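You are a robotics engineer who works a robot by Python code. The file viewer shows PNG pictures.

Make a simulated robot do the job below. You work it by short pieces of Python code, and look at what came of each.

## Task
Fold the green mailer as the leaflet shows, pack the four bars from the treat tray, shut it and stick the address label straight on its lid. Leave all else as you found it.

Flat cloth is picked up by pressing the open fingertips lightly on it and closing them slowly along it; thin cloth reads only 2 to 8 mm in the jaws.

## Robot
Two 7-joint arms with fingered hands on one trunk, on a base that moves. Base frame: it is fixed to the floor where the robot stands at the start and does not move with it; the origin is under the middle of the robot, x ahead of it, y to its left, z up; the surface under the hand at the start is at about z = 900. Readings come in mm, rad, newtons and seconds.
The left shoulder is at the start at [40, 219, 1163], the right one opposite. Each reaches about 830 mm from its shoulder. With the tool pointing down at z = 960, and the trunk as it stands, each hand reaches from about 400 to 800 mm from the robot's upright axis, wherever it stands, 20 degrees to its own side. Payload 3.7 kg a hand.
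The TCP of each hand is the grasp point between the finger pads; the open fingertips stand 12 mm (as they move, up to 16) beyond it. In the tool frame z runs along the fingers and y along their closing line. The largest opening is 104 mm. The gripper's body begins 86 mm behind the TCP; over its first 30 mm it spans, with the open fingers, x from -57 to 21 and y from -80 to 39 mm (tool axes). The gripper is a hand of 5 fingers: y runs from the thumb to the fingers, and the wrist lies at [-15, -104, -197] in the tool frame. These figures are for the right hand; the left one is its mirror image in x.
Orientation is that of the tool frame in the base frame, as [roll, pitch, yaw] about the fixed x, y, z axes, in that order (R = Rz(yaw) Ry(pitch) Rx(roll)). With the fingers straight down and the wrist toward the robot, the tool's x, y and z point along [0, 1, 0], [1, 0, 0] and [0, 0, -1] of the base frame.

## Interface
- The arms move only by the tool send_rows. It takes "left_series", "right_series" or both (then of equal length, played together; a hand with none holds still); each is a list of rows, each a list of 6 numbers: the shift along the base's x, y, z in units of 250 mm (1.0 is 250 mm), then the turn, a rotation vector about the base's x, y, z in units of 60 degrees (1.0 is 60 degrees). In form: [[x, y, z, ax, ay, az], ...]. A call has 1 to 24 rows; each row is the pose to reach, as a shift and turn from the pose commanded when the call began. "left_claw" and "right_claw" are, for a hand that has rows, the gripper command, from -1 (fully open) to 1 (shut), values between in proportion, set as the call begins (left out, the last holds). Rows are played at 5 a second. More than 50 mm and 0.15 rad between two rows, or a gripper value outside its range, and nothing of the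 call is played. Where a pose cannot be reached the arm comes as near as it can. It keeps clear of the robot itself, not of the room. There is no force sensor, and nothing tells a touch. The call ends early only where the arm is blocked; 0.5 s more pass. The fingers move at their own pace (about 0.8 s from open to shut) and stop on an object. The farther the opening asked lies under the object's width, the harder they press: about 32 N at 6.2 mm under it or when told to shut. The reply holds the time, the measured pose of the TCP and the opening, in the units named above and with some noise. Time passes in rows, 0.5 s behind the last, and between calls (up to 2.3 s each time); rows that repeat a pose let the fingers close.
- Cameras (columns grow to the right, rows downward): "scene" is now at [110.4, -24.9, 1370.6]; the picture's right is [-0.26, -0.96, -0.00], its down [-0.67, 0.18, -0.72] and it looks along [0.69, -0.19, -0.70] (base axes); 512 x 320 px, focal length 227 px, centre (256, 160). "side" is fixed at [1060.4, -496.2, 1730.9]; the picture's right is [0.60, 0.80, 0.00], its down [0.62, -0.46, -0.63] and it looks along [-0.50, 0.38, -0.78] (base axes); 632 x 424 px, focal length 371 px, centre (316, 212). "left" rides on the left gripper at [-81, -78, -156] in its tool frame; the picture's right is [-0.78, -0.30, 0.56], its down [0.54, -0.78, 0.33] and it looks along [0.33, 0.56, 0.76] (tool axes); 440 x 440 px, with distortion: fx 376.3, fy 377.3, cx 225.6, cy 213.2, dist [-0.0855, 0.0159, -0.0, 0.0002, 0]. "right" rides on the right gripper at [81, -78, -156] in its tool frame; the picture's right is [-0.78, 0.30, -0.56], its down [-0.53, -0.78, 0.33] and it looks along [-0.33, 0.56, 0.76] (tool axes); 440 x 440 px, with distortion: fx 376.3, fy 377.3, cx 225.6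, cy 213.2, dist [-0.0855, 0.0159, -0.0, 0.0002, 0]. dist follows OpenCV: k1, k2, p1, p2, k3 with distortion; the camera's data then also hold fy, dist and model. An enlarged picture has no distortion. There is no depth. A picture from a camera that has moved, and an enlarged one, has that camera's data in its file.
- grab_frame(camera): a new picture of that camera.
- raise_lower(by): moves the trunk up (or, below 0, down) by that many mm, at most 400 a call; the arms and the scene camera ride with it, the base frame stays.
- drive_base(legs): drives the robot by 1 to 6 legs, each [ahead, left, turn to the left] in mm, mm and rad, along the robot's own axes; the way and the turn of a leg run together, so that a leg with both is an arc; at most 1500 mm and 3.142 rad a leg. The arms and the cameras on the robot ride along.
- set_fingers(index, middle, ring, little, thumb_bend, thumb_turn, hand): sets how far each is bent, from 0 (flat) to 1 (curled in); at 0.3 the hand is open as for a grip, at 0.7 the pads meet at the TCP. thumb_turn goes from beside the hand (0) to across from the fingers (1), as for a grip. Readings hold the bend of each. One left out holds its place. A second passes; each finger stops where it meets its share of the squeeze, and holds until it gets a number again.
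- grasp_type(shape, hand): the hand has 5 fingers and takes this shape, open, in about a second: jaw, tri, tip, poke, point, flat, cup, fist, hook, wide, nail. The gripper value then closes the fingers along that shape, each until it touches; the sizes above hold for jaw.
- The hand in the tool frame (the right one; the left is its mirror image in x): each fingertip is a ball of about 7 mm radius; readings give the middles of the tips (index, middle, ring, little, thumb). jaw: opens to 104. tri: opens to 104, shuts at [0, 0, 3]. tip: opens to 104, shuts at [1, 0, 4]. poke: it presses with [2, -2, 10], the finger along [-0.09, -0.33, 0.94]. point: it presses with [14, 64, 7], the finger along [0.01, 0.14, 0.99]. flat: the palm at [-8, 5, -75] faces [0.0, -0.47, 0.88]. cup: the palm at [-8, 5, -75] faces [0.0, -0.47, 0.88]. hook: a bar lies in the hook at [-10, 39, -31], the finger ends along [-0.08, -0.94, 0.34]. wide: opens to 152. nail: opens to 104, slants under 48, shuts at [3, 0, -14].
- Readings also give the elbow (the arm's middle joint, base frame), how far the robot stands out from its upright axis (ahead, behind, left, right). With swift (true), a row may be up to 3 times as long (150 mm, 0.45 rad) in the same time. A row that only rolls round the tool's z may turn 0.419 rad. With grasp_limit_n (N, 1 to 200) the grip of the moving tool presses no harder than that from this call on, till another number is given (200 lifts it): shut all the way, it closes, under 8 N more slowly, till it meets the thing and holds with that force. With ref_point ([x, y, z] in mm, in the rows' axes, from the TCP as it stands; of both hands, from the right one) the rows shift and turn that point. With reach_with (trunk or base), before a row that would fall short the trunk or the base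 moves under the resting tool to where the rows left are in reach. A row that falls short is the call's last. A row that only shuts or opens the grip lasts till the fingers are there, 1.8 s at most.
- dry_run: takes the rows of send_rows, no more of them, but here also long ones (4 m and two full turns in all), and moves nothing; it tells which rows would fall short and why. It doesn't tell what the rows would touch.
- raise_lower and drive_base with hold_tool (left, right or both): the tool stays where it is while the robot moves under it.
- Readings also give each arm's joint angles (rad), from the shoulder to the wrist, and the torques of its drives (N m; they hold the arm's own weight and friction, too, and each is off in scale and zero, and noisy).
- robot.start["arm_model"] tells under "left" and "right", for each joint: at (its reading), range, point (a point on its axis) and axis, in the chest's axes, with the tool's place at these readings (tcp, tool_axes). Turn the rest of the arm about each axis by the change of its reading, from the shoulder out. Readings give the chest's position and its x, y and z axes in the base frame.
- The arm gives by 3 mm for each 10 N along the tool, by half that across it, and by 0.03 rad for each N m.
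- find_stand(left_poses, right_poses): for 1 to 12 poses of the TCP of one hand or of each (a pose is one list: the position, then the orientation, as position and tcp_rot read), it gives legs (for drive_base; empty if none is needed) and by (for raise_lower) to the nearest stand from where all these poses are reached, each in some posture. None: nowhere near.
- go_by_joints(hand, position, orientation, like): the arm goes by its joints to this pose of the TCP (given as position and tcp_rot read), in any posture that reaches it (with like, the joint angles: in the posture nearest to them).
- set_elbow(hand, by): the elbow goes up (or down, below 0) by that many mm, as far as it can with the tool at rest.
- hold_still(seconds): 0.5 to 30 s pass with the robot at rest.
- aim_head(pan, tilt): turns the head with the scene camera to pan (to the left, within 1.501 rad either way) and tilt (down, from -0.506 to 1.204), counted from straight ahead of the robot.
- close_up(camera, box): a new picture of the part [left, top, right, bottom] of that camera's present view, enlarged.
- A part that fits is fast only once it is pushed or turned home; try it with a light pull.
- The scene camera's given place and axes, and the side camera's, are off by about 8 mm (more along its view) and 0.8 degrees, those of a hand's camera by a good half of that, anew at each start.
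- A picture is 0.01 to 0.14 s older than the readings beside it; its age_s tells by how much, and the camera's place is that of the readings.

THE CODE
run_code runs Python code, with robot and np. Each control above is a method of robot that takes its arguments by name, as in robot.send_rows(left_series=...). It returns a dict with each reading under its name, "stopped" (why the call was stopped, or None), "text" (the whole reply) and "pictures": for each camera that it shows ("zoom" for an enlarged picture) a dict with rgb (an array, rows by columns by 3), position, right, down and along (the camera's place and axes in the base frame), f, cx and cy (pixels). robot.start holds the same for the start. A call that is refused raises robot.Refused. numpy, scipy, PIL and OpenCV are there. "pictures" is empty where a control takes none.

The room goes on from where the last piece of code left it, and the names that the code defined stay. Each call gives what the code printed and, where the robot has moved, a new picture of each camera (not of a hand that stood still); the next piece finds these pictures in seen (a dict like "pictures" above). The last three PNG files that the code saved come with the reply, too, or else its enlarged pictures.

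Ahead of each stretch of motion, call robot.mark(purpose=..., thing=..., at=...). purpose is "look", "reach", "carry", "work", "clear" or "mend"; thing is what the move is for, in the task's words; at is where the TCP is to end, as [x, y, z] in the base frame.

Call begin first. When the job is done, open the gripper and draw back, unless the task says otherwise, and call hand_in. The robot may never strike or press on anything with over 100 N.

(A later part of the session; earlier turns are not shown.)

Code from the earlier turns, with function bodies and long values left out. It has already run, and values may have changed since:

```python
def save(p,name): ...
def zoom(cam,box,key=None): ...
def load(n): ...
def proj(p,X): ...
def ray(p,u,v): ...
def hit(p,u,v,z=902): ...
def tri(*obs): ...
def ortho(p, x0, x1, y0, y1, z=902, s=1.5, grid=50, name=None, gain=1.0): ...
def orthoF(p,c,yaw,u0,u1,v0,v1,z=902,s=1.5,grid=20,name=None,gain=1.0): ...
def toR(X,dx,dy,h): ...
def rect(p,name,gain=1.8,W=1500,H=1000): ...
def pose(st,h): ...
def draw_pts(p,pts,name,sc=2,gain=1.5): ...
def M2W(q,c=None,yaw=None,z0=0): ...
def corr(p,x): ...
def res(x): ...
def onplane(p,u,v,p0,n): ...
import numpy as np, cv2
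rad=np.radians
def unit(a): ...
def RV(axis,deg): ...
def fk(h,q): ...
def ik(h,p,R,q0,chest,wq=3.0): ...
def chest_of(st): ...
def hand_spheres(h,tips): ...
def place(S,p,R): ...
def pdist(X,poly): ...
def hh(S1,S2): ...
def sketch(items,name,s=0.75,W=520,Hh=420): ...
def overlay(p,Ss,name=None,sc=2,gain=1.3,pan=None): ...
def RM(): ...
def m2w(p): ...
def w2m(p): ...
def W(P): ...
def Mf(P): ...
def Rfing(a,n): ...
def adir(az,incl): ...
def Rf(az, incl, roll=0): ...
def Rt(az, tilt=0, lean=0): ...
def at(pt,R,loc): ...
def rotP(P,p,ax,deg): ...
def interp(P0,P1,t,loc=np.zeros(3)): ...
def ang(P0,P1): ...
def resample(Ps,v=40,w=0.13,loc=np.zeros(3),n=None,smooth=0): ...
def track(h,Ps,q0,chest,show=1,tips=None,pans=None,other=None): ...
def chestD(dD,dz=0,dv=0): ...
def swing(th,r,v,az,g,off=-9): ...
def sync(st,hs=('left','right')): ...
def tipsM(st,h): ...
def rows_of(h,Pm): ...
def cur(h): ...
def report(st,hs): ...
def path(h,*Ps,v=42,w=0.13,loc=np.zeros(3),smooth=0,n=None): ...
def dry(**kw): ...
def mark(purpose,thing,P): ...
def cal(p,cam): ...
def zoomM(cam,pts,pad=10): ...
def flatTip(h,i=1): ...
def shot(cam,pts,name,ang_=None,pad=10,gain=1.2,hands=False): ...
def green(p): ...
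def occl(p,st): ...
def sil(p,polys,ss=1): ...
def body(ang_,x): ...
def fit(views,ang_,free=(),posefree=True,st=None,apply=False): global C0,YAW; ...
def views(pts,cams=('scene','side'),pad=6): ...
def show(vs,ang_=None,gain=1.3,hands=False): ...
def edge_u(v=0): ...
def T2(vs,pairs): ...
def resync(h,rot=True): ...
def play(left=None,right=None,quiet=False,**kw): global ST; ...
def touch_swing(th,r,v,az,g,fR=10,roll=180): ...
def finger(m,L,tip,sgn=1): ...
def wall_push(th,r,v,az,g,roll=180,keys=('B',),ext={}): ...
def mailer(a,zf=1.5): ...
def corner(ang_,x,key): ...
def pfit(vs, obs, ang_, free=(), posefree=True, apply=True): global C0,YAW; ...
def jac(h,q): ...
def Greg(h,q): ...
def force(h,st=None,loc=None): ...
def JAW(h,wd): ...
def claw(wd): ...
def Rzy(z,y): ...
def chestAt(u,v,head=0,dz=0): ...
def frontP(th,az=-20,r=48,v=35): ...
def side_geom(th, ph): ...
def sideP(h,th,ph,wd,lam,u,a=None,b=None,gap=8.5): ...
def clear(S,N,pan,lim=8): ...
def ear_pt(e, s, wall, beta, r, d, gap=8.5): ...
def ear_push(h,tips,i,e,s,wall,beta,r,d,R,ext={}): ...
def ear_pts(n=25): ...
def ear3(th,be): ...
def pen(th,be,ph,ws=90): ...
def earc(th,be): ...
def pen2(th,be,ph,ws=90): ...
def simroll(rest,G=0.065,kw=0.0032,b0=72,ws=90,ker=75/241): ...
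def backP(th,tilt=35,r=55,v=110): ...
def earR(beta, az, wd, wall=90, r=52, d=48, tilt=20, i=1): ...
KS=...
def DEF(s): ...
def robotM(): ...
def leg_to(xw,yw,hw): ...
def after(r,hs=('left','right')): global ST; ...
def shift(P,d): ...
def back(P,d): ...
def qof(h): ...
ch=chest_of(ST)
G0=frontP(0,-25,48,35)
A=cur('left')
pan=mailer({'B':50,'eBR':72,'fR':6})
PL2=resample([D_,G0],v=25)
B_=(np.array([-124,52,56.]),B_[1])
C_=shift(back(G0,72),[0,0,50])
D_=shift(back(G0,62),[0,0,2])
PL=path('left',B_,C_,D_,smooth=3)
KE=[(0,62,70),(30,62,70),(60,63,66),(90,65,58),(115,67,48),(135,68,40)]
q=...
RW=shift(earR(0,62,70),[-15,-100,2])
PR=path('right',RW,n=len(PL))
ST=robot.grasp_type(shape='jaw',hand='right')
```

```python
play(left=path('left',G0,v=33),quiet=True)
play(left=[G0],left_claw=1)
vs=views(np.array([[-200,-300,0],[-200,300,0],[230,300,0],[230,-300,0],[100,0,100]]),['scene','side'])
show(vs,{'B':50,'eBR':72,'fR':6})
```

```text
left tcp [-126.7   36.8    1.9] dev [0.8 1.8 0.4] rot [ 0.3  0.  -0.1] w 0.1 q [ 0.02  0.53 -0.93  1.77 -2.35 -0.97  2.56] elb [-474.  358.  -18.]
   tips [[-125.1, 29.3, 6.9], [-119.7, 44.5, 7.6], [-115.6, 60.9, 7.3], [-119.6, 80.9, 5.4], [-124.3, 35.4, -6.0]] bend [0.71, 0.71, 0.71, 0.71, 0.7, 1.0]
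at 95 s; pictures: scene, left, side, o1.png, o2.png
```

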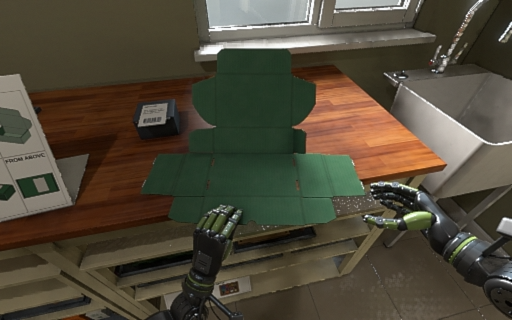

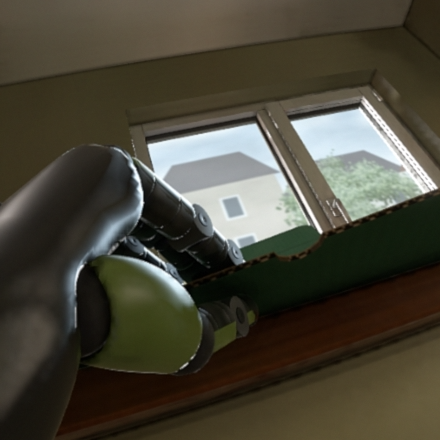

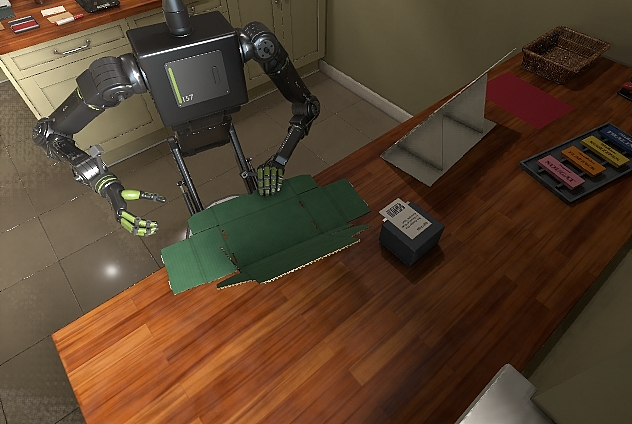

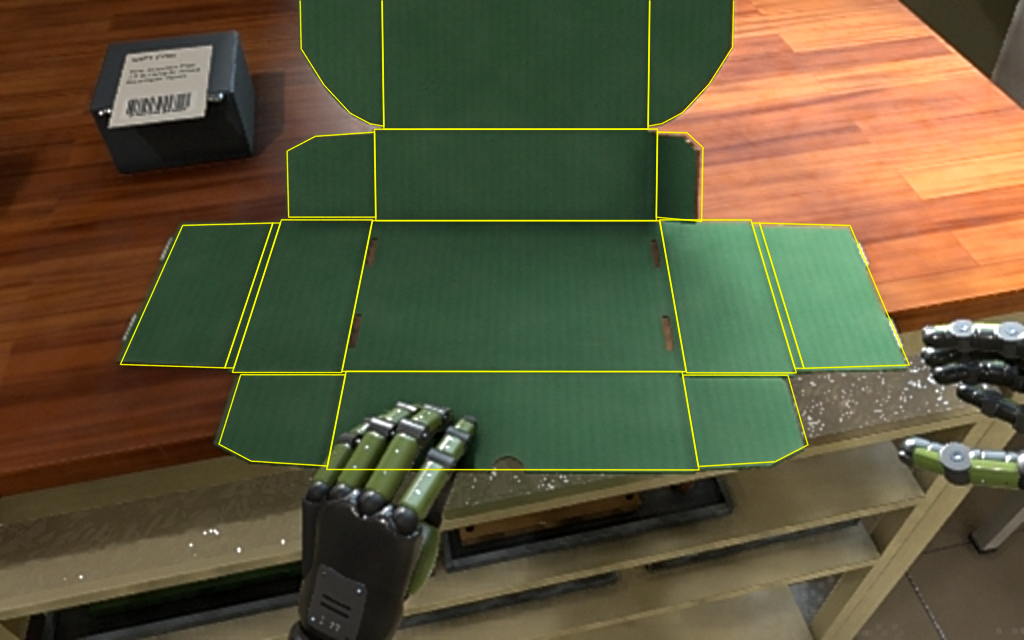

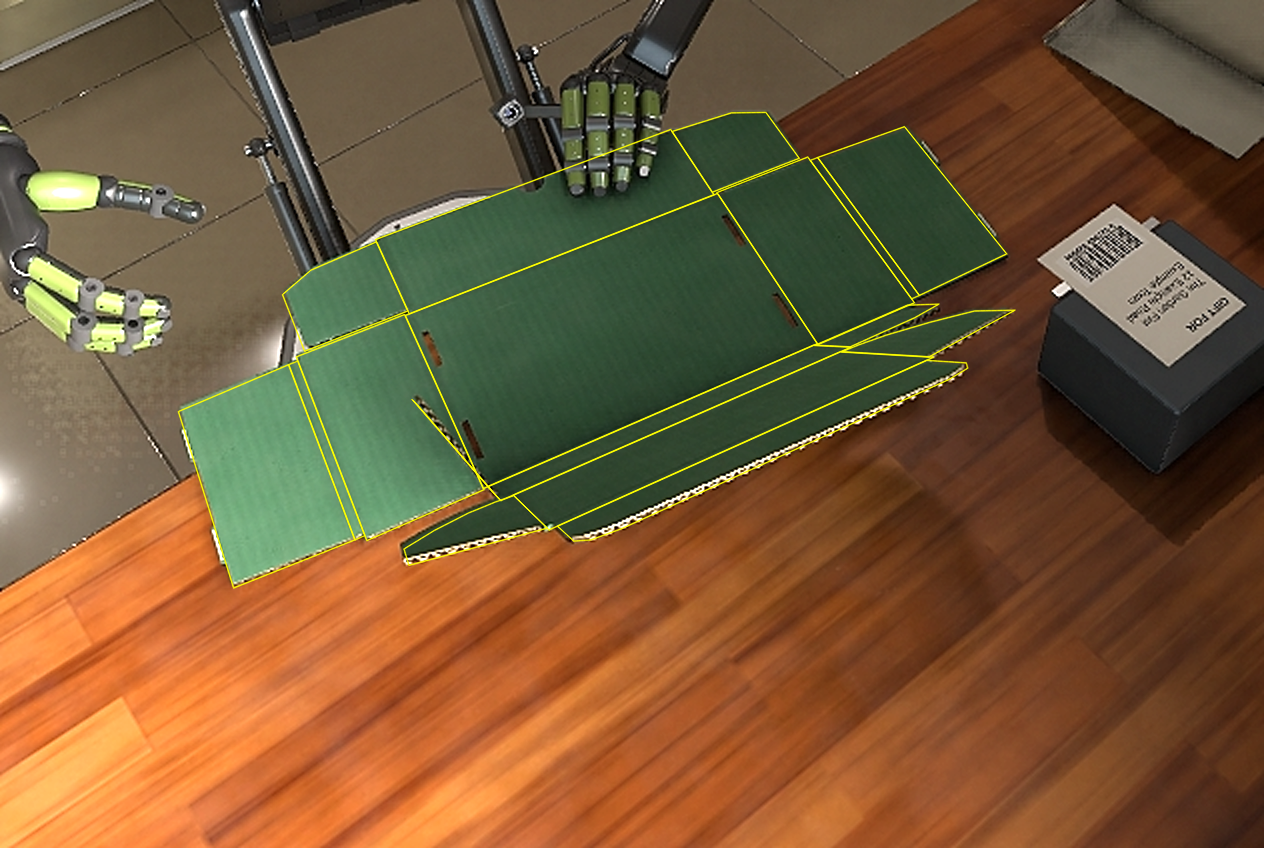

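```python
mark('work','front wall of the green mailer',frontP(138,-25))
PL=[frontP(t,-25) for t in np.linspace(0,90,13)[1:]]
play(left=PL)
BOX=np.array([[-200,-300,0],[-200,300,0],[230,300,0],[230,-300,0],[100,0,100]])
vs=views(BOX,['scene','side'])
show(vs,{'B':50,'eBR':72,'fR':6,'F':90})
```

```text
left tcp [-76.2  34.7  50.6] dev [ 3.3 -0.3  1.1] rot [ 0.1 -0.1 -0.2] w 0.1 q [ 0.62  0.38 -0.57  2.17  0.55 -1.65  1.04] elb [-302.  315.   27.]
   tips [[-73.0, 30.0, 50.5], [-70.5, 42.5, 43.7], [-71.2, 59.6, 38.6], [-72.8, 78.0, 44.2], [-83.9, 33.6, 49.6]] bend [0.71, 0.71, 0.71, 0.72, 0.69, 1.0]
at 98 s; pictures: scene, left, side, o1.png, o2.png
```

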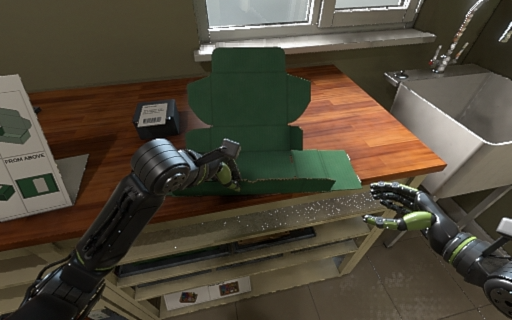

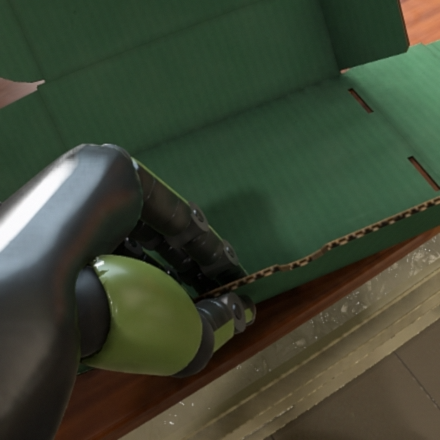

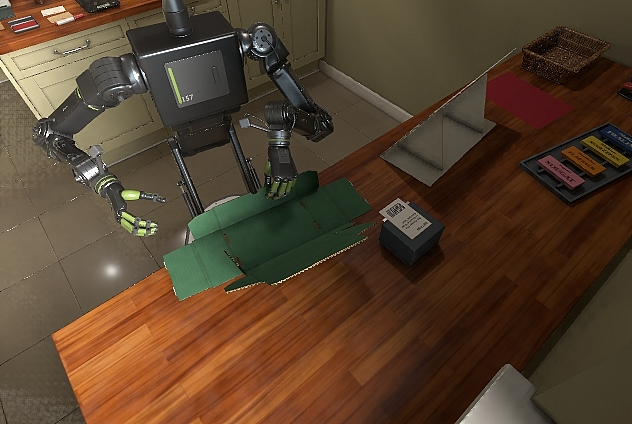

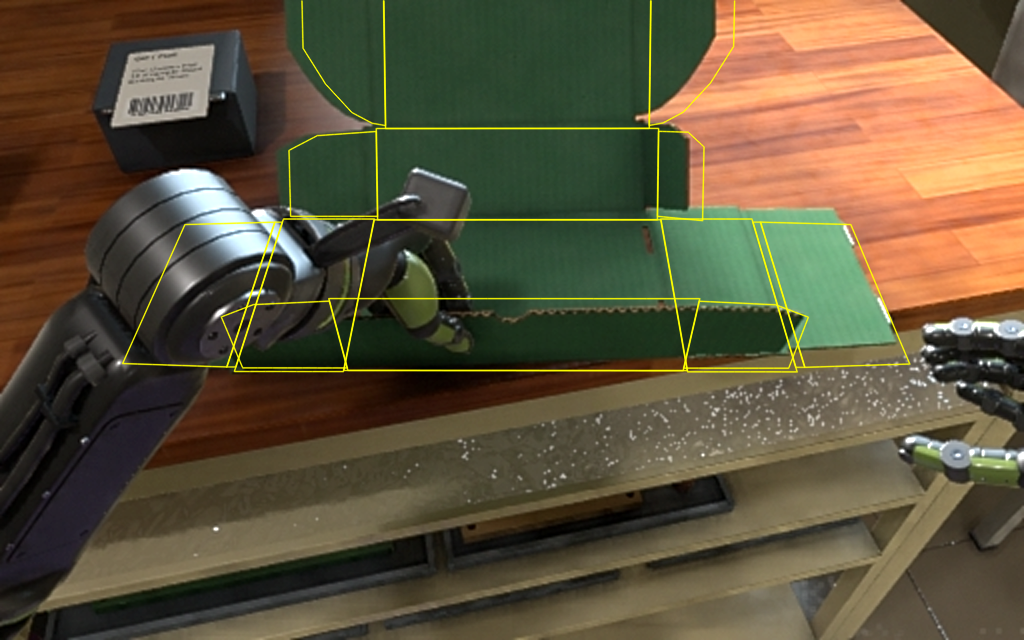

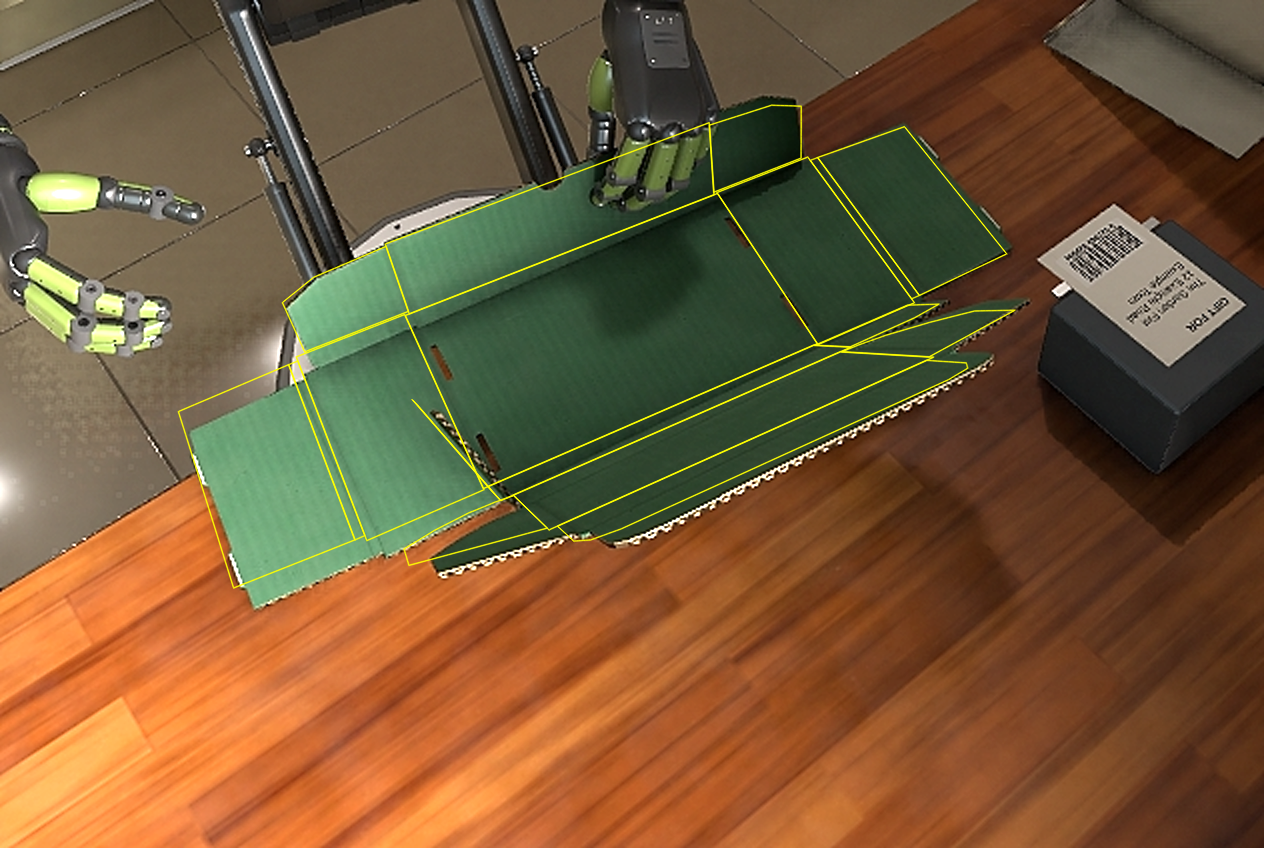

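```python
PL=[frontP(t,-25) for t in np.linspace(90,143,8)[1:]]
dry(left=PL)
play(left=PL)
vs=views(BOX,['scene','side'])
show(vs,{'B':50,'eBR':72,'fR':6,'F':135})
print(force('left'))
```

```text
every row is in reach
left fingertips at the last pose, as now bent (base frame): [[456.0, -206.0, 928.0], [452.0, -192.0, 922.0], [452.0, -175.0, 919.0], [458.0, -157.0, 924.0], [448.0, -201.0, 936.0]]
left tcp [-39.8  36.   35.1] dev [1.4 1.  4.7] rot [-0.5  0.1 -0.3] w 0.1 q [ 1.11  0.26 -0.78  1.15  1.3  -1.87  1.03] elb [-207.  276.  138.]
   tips [[-39.2, 31.7, 31.9], [-43.0, 44.0, 27.8], [-46.1, 61.7, 25.3], [-42.8, 79.9, 29.9], [-45.2, 35.0, 40.7]] bend [0.71, 0.71, 0.71, 0.72, 0.69, 1.0]
left pushes with [ 0.5  2.3 -7.5] dtau [-3.2   1.35 -1.11 -2.85 -0.99 -0.39  0.2 ]
None
at 100 s; pictures: scene, left, side, o1.png, o2.png
```

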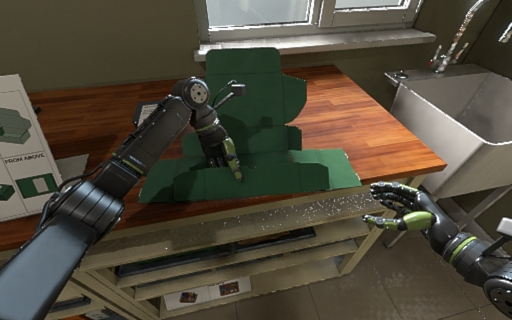

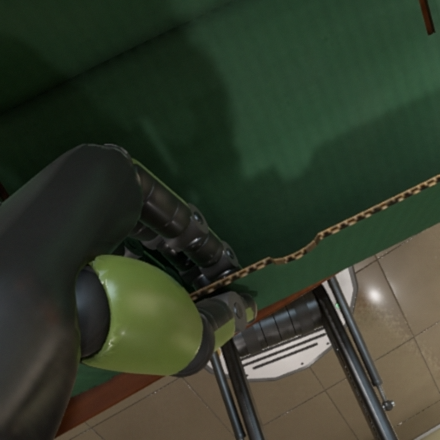

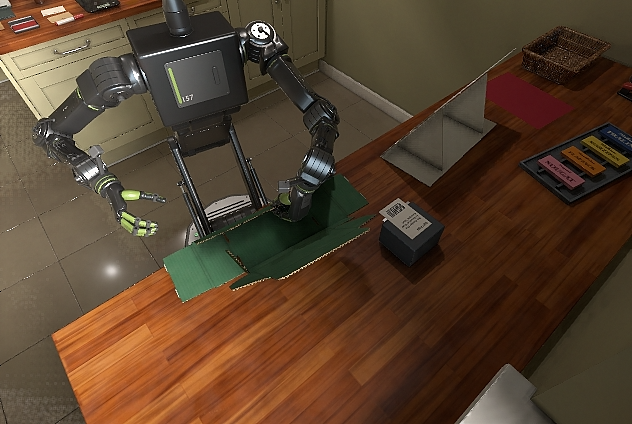

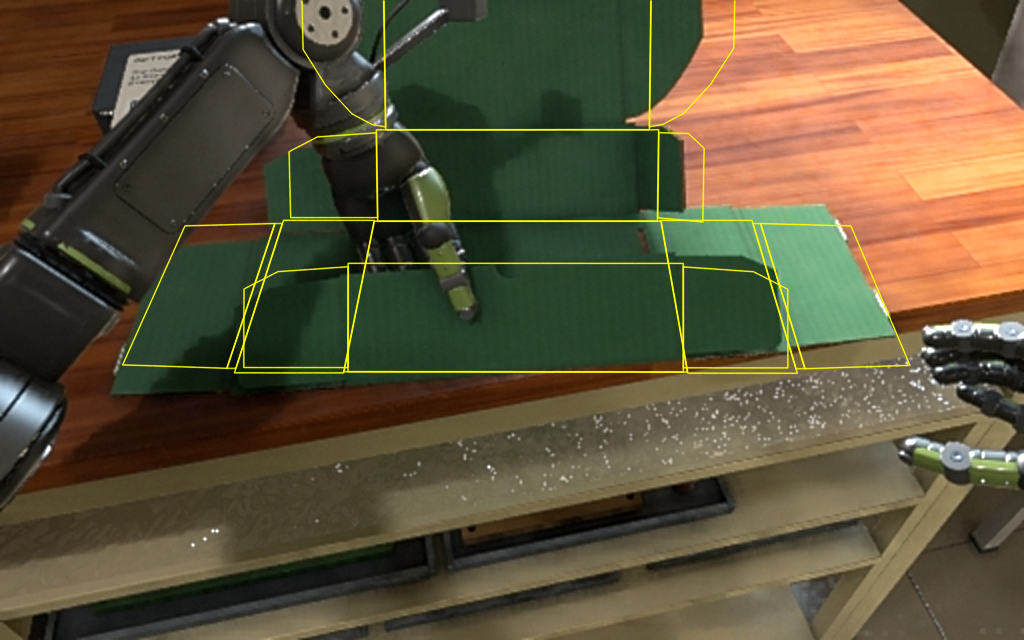

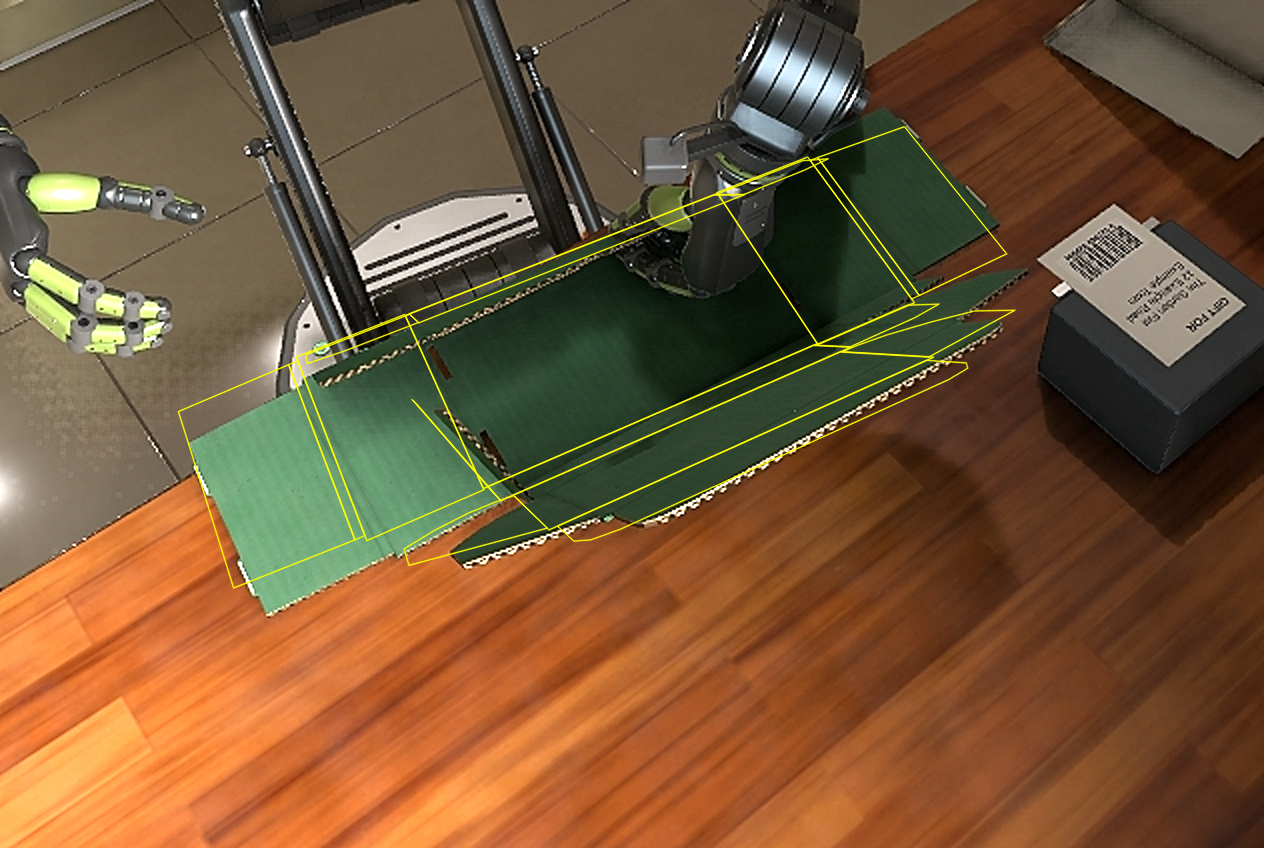

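```python
c=pfit.__code__; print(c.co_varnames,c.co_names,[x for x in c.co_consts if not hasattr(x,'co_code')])
obs=[(0,('iL',3),(112,393)),(0,('iR',3),(895,337)),(0,('iR',2),(826,204)),(1,('iR',3),(190,442)),(1,('iR',2),(268,615)),(1,('iL',3),(885,108)),(1,('iL',2),(999,226)),(1,('fR',2),(466,568)),(1,('fL',2),(1027,271)),(0,('eFR',2),(757,256)),(0,('eFR',3),(777,272))]
ANG={'B':50,'eBR':72,'fR':6,'F':130}
r=pfit(vs,obs,ANG,free=['B','F']); print(r)
show(vs,dict(ANG,**(r if isinstance(r,dict) else {})))
```

```text
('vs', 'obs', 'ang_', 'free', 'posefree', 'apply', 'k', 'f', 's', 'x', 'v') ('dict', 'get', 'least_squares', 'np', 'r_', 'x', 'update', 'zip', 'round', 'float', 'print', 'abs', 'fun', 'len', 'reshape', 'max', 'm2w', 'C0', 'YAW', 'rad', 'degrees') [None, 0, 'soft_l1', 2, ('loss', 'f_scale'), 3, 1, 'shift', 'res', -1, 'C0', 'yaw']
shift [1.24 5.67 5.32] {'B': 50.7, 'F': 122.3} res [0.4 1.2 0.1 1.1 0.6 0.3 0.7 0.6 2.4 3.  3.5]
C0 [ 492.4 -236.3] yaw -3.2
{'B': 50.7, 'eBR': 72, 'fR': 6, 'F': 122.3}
at 100 s; pictures: o1.png, o2.png
```

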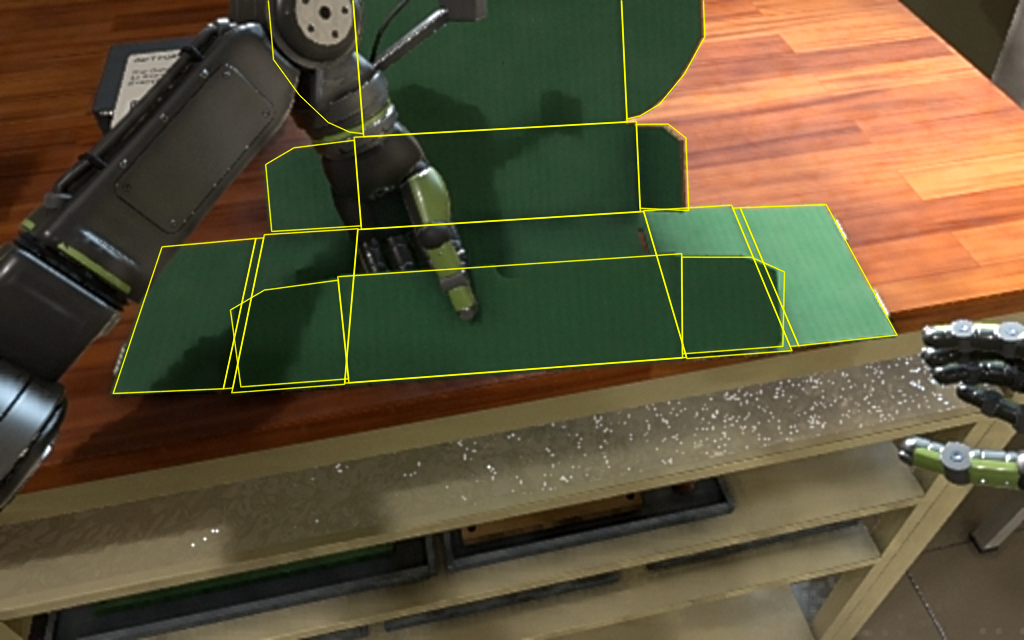

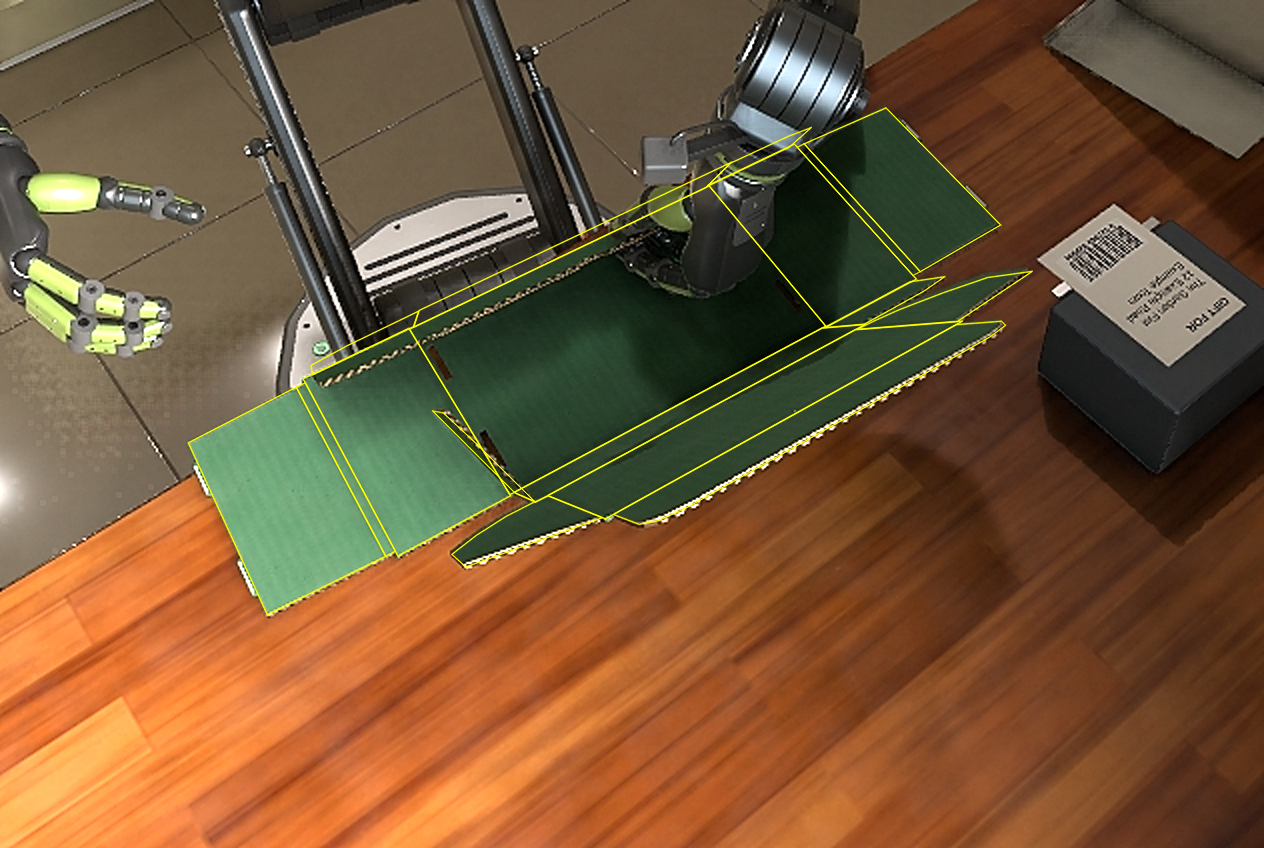

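```python
DEF('''
def inframe(c0,yaw,fn):
    """evaluate fn() (list of poses) in an older mailer frame, return them in the present one"""
    global C0,YAW
    a,b=C0.copy(),YAW; C0,YAW=np.array(c0,float),yaw
    try: Ps=[W(P) for P in fn()]
    finally: C0,YAW=a,b
    return [Mf(P) for P in Ps]
''')
F0=((490.32716115,-241.7350149),-0.14865671399394254)
PL=inframe(*F0,lambda:[shift(frontP(144,-25),[1,0,-4])]*2+[frontP(t,-25) for t in np.linspace(143,92,8)[1:]])
play(left=PL)
vs=views(BOX,['scene','side'])
show(vs,{'B':50,'eBR':72,'fR':6,'F':85})
print(force('left'))
```

```text
left tcp [-75.3  37.1  50. ] dev [0.7 0.5 0.5] rot [ 0.2 -0.3 -0.1] w 0.1 q [ 0.87  0.61 -0.89  2.15  0.73 -1.46  1.31] elb [-244.  393.  104.]
   tips [[-69.4, 28.5, 49.6], [-70.8, 44.7, 43.0], [-71.2, 61.2, 39.5], [-70.9, 78.9, 44.9], [-81.6, 33.9, 49.6]] bend [0.7, 0.71, 0.71, 0.72, 0.7, 1.0]
left pushes with [ 4.2  0.1 -5.8] dtau [-0.86  0.92  0.3  -3.2   0.01 -0.68  0.16]
None
at 102 s; pictures: scene, left, side, o1.png, o2.png
```

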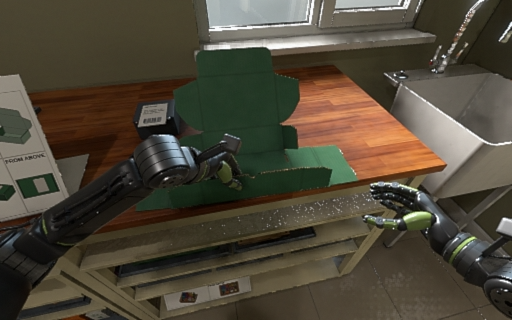

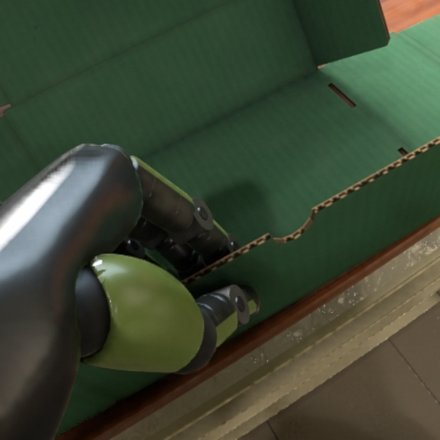

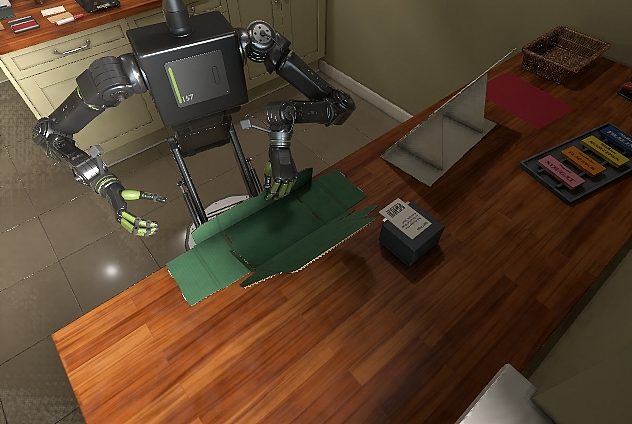

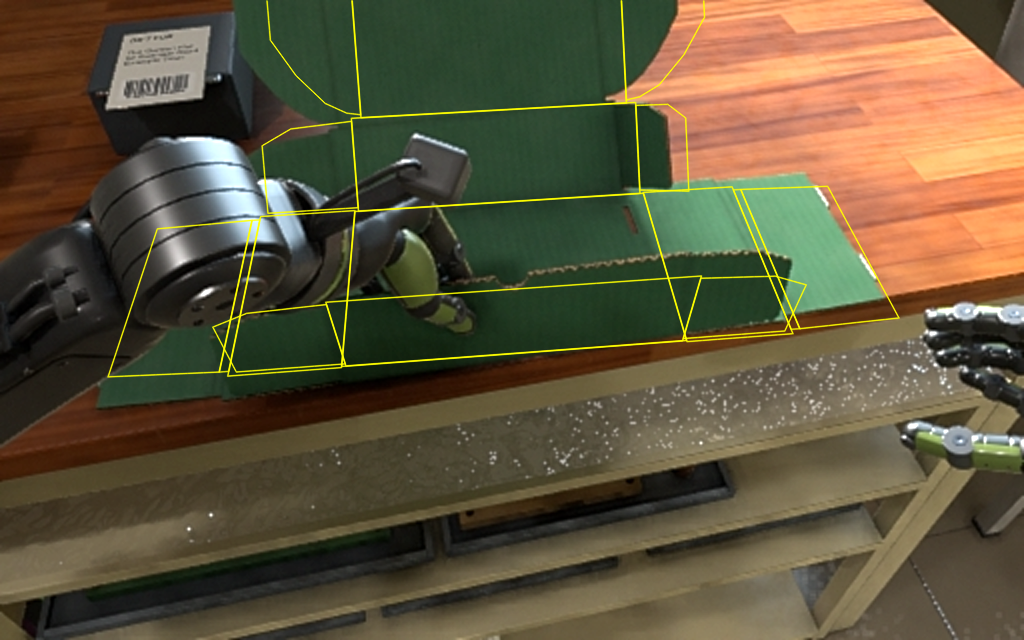

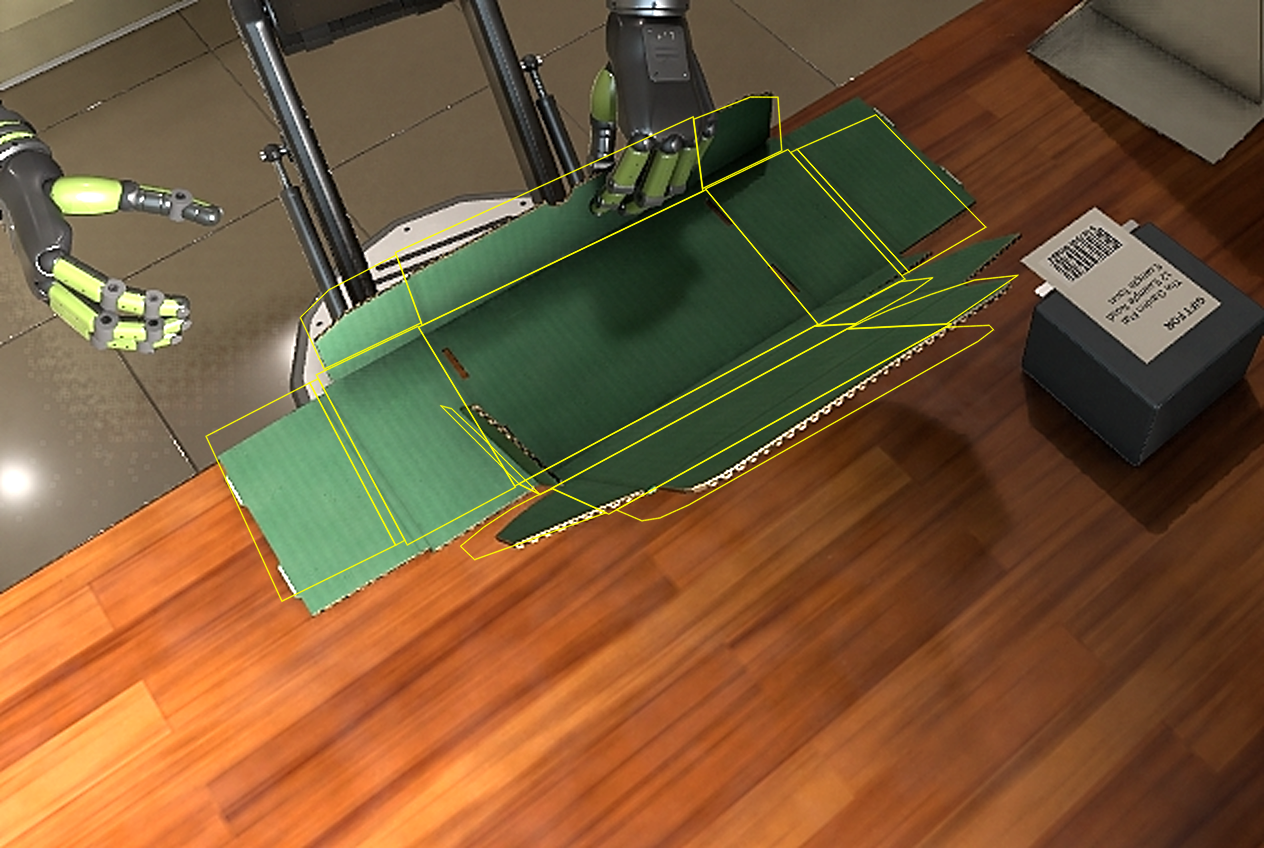

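```python
obs=[(0,('iL',3),(96,408)),(0,('iR',3),(882,298)),(0,('iR',2),(805,173)),(1,('iR',3),(217,460)),(1,('iR',2),(314,614)),(1,('iL',3),(861,98)),(1,('iL',2),(975,202)),(1,('fR',2),(516,547)),(1,('fL',2),(1020,234)),(0,('eFR',2),(762,252)),(0,('eFR',3),(791,260)),(1,('eFL',3),(771,94))]
ANG=pfit(vs,obs,dict(ANG,F=95),free=['B','F'])
show(vs,ANG)
print([round(edge_u(v),1) for v in(-280,-200,-120,0,120,200,280)], robotM())
report(ST,['left','right'])
```

```text
shift [-2.21  6.34  4.46] {'B': 51.6, 'F': 94.4} res [1.  1.7 0.5 2.1 0.9 1.3 1.  1.1 1.7 0.8 1.  1.4]
C0 [ 490.5 -229.9] yaw 1.27
[np.float64(-71.0), np.float64(-74.4), np.float64(-77.8), np.float64(-82.9), np.float64(-88.0), np.float64(-91.4), np.float64(-94.8)] (np.float64(-521.8927361143117), np.float64(66.71061140971646), np.float64(-9.746455426716505))
left tcp [-70.5  36.3  50. ] dev [0.8 0.5 0.5] rot [ 0.1 -0.3 -0.1] w 0.1 q [ 0.87  0.61 -0.89  2.15  0.73 -1.46  1.31] elb [-211.  404.  104.]
   tips [[-65.2, 27.3, 49.6], [-65.4, 43.6, 43.0], [-64.5, 60.0, 39.5], [-62.9, 77.7, 44.9], [-77.0, 33.6, 49.6]] bend [0.7, 0.71, 0.71, 0.72, 0.7, 1.0]
right tcp [-183.6 -236.1   67.7] dev [-1.3 -1.  -0.4] rot [-0.  -0.1  0. ] w 71.5 q [-0.62  0.83  0.36  2.4   0.91 -0.46  1.33] elb [-668. -373.   86.]
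   tips [[-146.7, -257.8, 72.0], [-149.9, -262.3, 55.7], [-155.8, -270.0, 42.2], [-164.9, -284.0, 32.4], [-215.9, -207.3, 66.1]] bend [0.43, 0.43, 0.43, 0.43, 0.42, 0.99]
at 102 s; pictures: o1.png, o2.png
```

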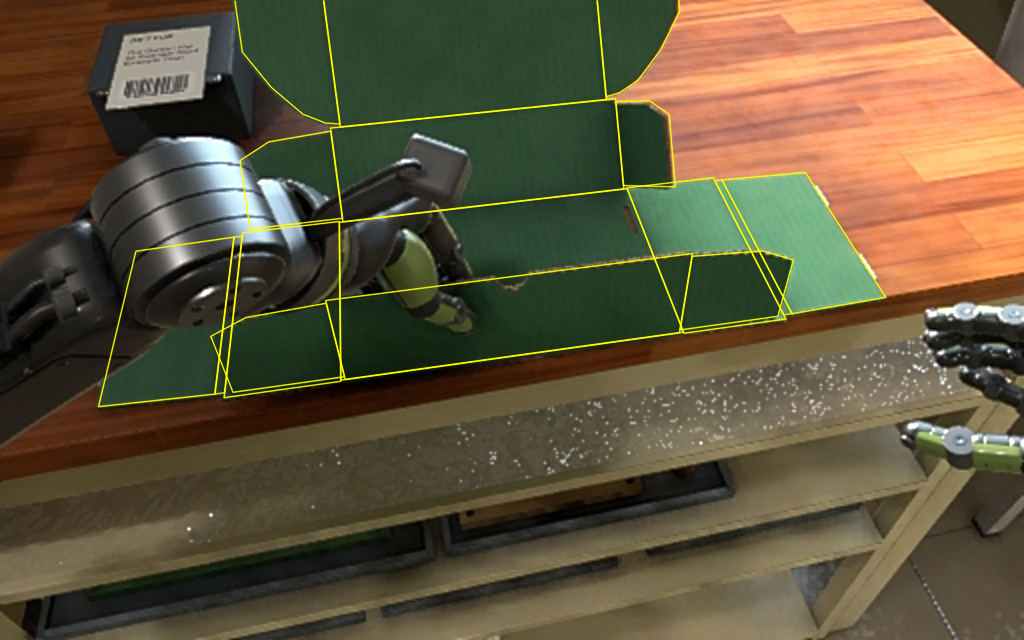

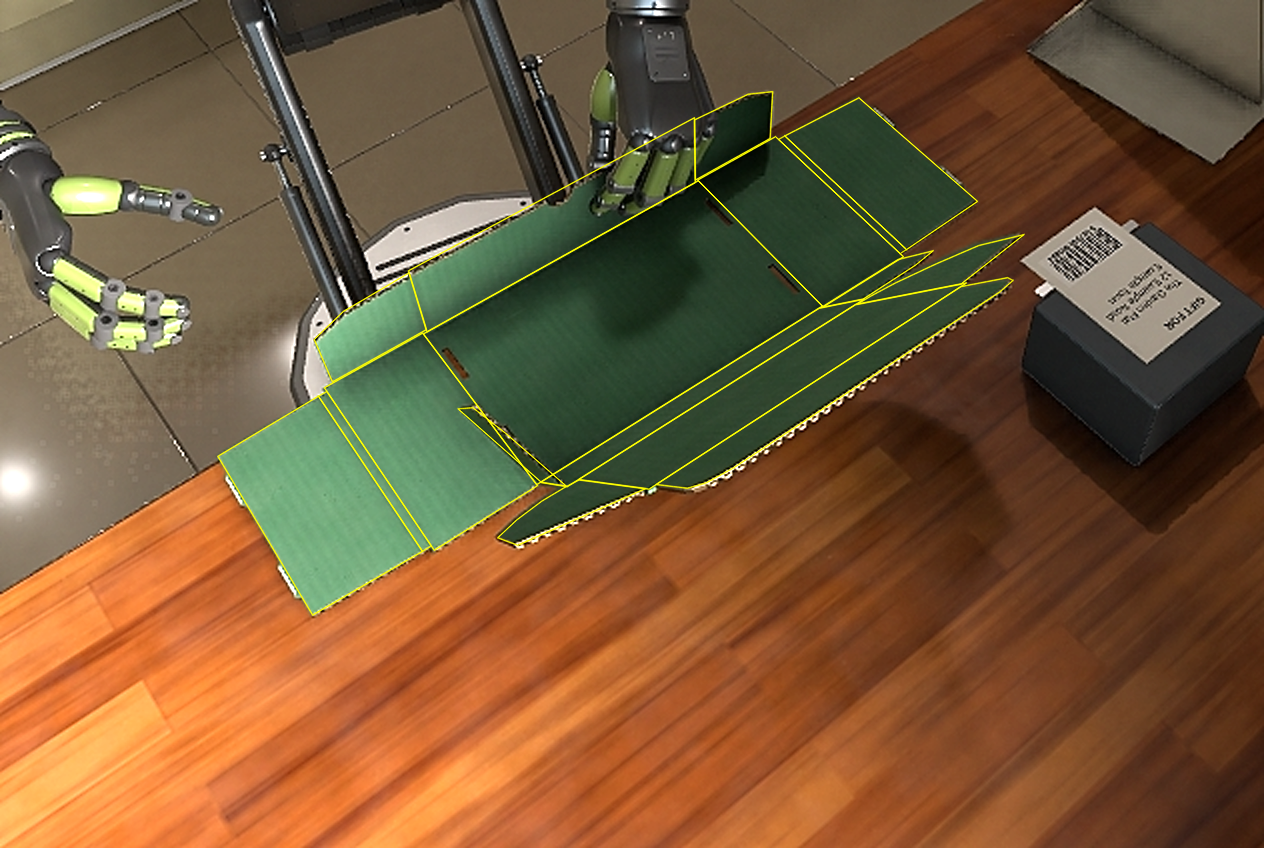

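```python
def earR(beta,az,wd,wall=90,r=62,d=48,tilt=20,i=0):
    t,b=rad(wall),rad(beta)
    er=np.array([-np.cos(t),0,np.sin(t)]); nin=np.array([np.sin(t),0,np.cos(t)]); ov=np.array([0,-1.,0])
    e=ov*np.cos(b)+nin*np.sin(b); no=ov*np.sin(b)-nin*np.cos(b)
    pt=np.array([-79.5,-120.5,1.5])+r*er+d*e+8.5*no
    z=adir(az,tilt); y=np.array([np.sin(rad(az)),-np.cos(rad(az)),0])
    return at(pt,Rzy(z,y),JAW('right',wd)[i])
DEF('''
def margins(h,Ps,q0,ch):
    q=np.array(q0,float); rg=np.array(AM[h]['range']); out=[]
    for P in Ps:
        r=ik(h,*W(P),q,ch); q=r[0]; m=np.minimum(q-rg[:,0],rg[:,1]-q)
        out.append('%s%.2f(j%d)'%('!%.0f '%r[1] if r[1]>1.5 else '',m.min(),m.argmin()+1))
    print(h,' '.join(out)); return q
''')
qs=np.array([-0.1,0.1,-0.5,1.6,1.3,1.2,0.4])
for stand in [(-482,67,-9.7,0),(-482,67,-9.7,60),(-530,-10,0,0),(-530,0,0,50)]:
    ch=chestAt(*stand); print(stand)
    margins('right',[earR(*k) for k in KE],qof('right'),ch)
    margins('right',[sideP('right',*k)[0] for k in KS],qs,ch)
    margins('left',[backP(68),backP(90)],qof('left'),ch)
    margins('left',[sideP('left',*k)[0] for k in KS],qs,ch)
```

```text
(-482, 67, -9.7, 0)
right 0.10(j4) 0.16(j4) 0.21(j4) 0.25(j4) 0.26(j4) 0.24(j4)
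right 0.61(j2) 0.74(j2) 0.85(j4) 0.83(j4) 0.86(j4) 0.88(j4) 0.99(j3) 0.94(j3) 0.66(j3)
left 0.83(j6) 0.64(j4)
left 0.43(j2) 0.56(j2) 0.67(j4) 0.53(j4) 0.47(j4) 0.46(j4) 0.58(j4) 0.56(j3) 0.20(j3)
(-482, 67, -9.7, 60)
right 0.24(j4) 0.30(j4) 0.35(j4) 0.38(j4) 0.39(j4) 0.38(j4)
right 0.59(j2) 0.70(j2) 0.81(j6) 1.00(j6) 1.02(j4) 0.98(j4) 1.02(j3) 0.97(j3) 0.65(j3)
left 0.94(j6) 0.73(j4)
left 0.42(j2) 0.54(j2) 0.73(j6) 0.73(j4) 0.64(j4) 0.56(j4) 0.66(j4) 0.75(j4) 0.41(j3)
(-530, -10, 0, 0)
right 0.04(j4) 0.11(j4) 0.17(j4) 0.22(j4) 0.25(j4) 0.24(j4)
right 0.48(j2) 0.62(j2) 0.84(j2) 0.80(j4) 0.80(j4) 0.83(j4) 0.77(j3) 0.73(j3) 0.41(j3)
left 0.73(j6) 0.90(j2)
left 0.51(j2) 0.65(j2) 0.87(j4) 0.81(j4) 0.82(j4) 0.84(j4) 0.87(j3) 0.83(j3) 0.51(j3)
(-530, 0, 0, 50)
right 0.17(j4) 0.23(j4) 0.29(j4) 0.34(j4) 0.36(j4) 0.35(j4)
right 0.49(j2) 0.61(j2) 0.81(j2) 0.97(j4) 0.94(j4) 0.92(j4) 0.88(j3) 0.83(j3) 0.46(j3)
left 0.78(j2) 0.86(j2)
left 0.49(j2) 0.61(j2) 0.81(j2) 0.97(j4) 0.94(j4) 0.92(j4) 0.87(j3) 0.82(j3) 0.45(j3)
at 102 s; pictures: none, as the robot has not moved
```

```python
L0=cur('left'); L1=shift(rotP(L0,[-79.5,0,1.5],[0,1,0],-17),[-39,0,0.5])
mark('carry','green mailer',L1)
PL=path('left',L1,n=5)
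dry(left=PL)
play(left=PL)
C0=m2w(np.array([-39,0,0.]))[:2]
vs=views(BOX,['scene','side'])
ANG['F']=80
show(vs,ANG)
```

```text
every row is in reach
left fingertips at the last pose, as now bent (base frame): [[371.0, -206.0, 951.0], [372.0, -189.0, 945.0], [373.0, -172.0, 942.0], [373.0, -155.0, 947.0], [359.0, -199.0, 948.0]]
left tcp [-123.8   35.2   49.5] dev [ 0.8 -0.6 -0.8] rot [-0.1  0.2  0.2] w 0.1 q [ 0.76  0.63 -1.05  2.46  0.26 -1.52  1.44] elb [-234.  416.   75.]
   tips [[-118.5, 24.7, 50.4], [-117.3, 44.8, 42.7], [-115.1, 58.9, 40.6], [-115.3, 76.6, 46.6], [-130.0, 32.5, 47.3]] bend [0.7, 0.71, 0.72, 0.72, 0.7, 1.0]
at 104 s; pictures: scene, left, side, o1.png, o2.png
```

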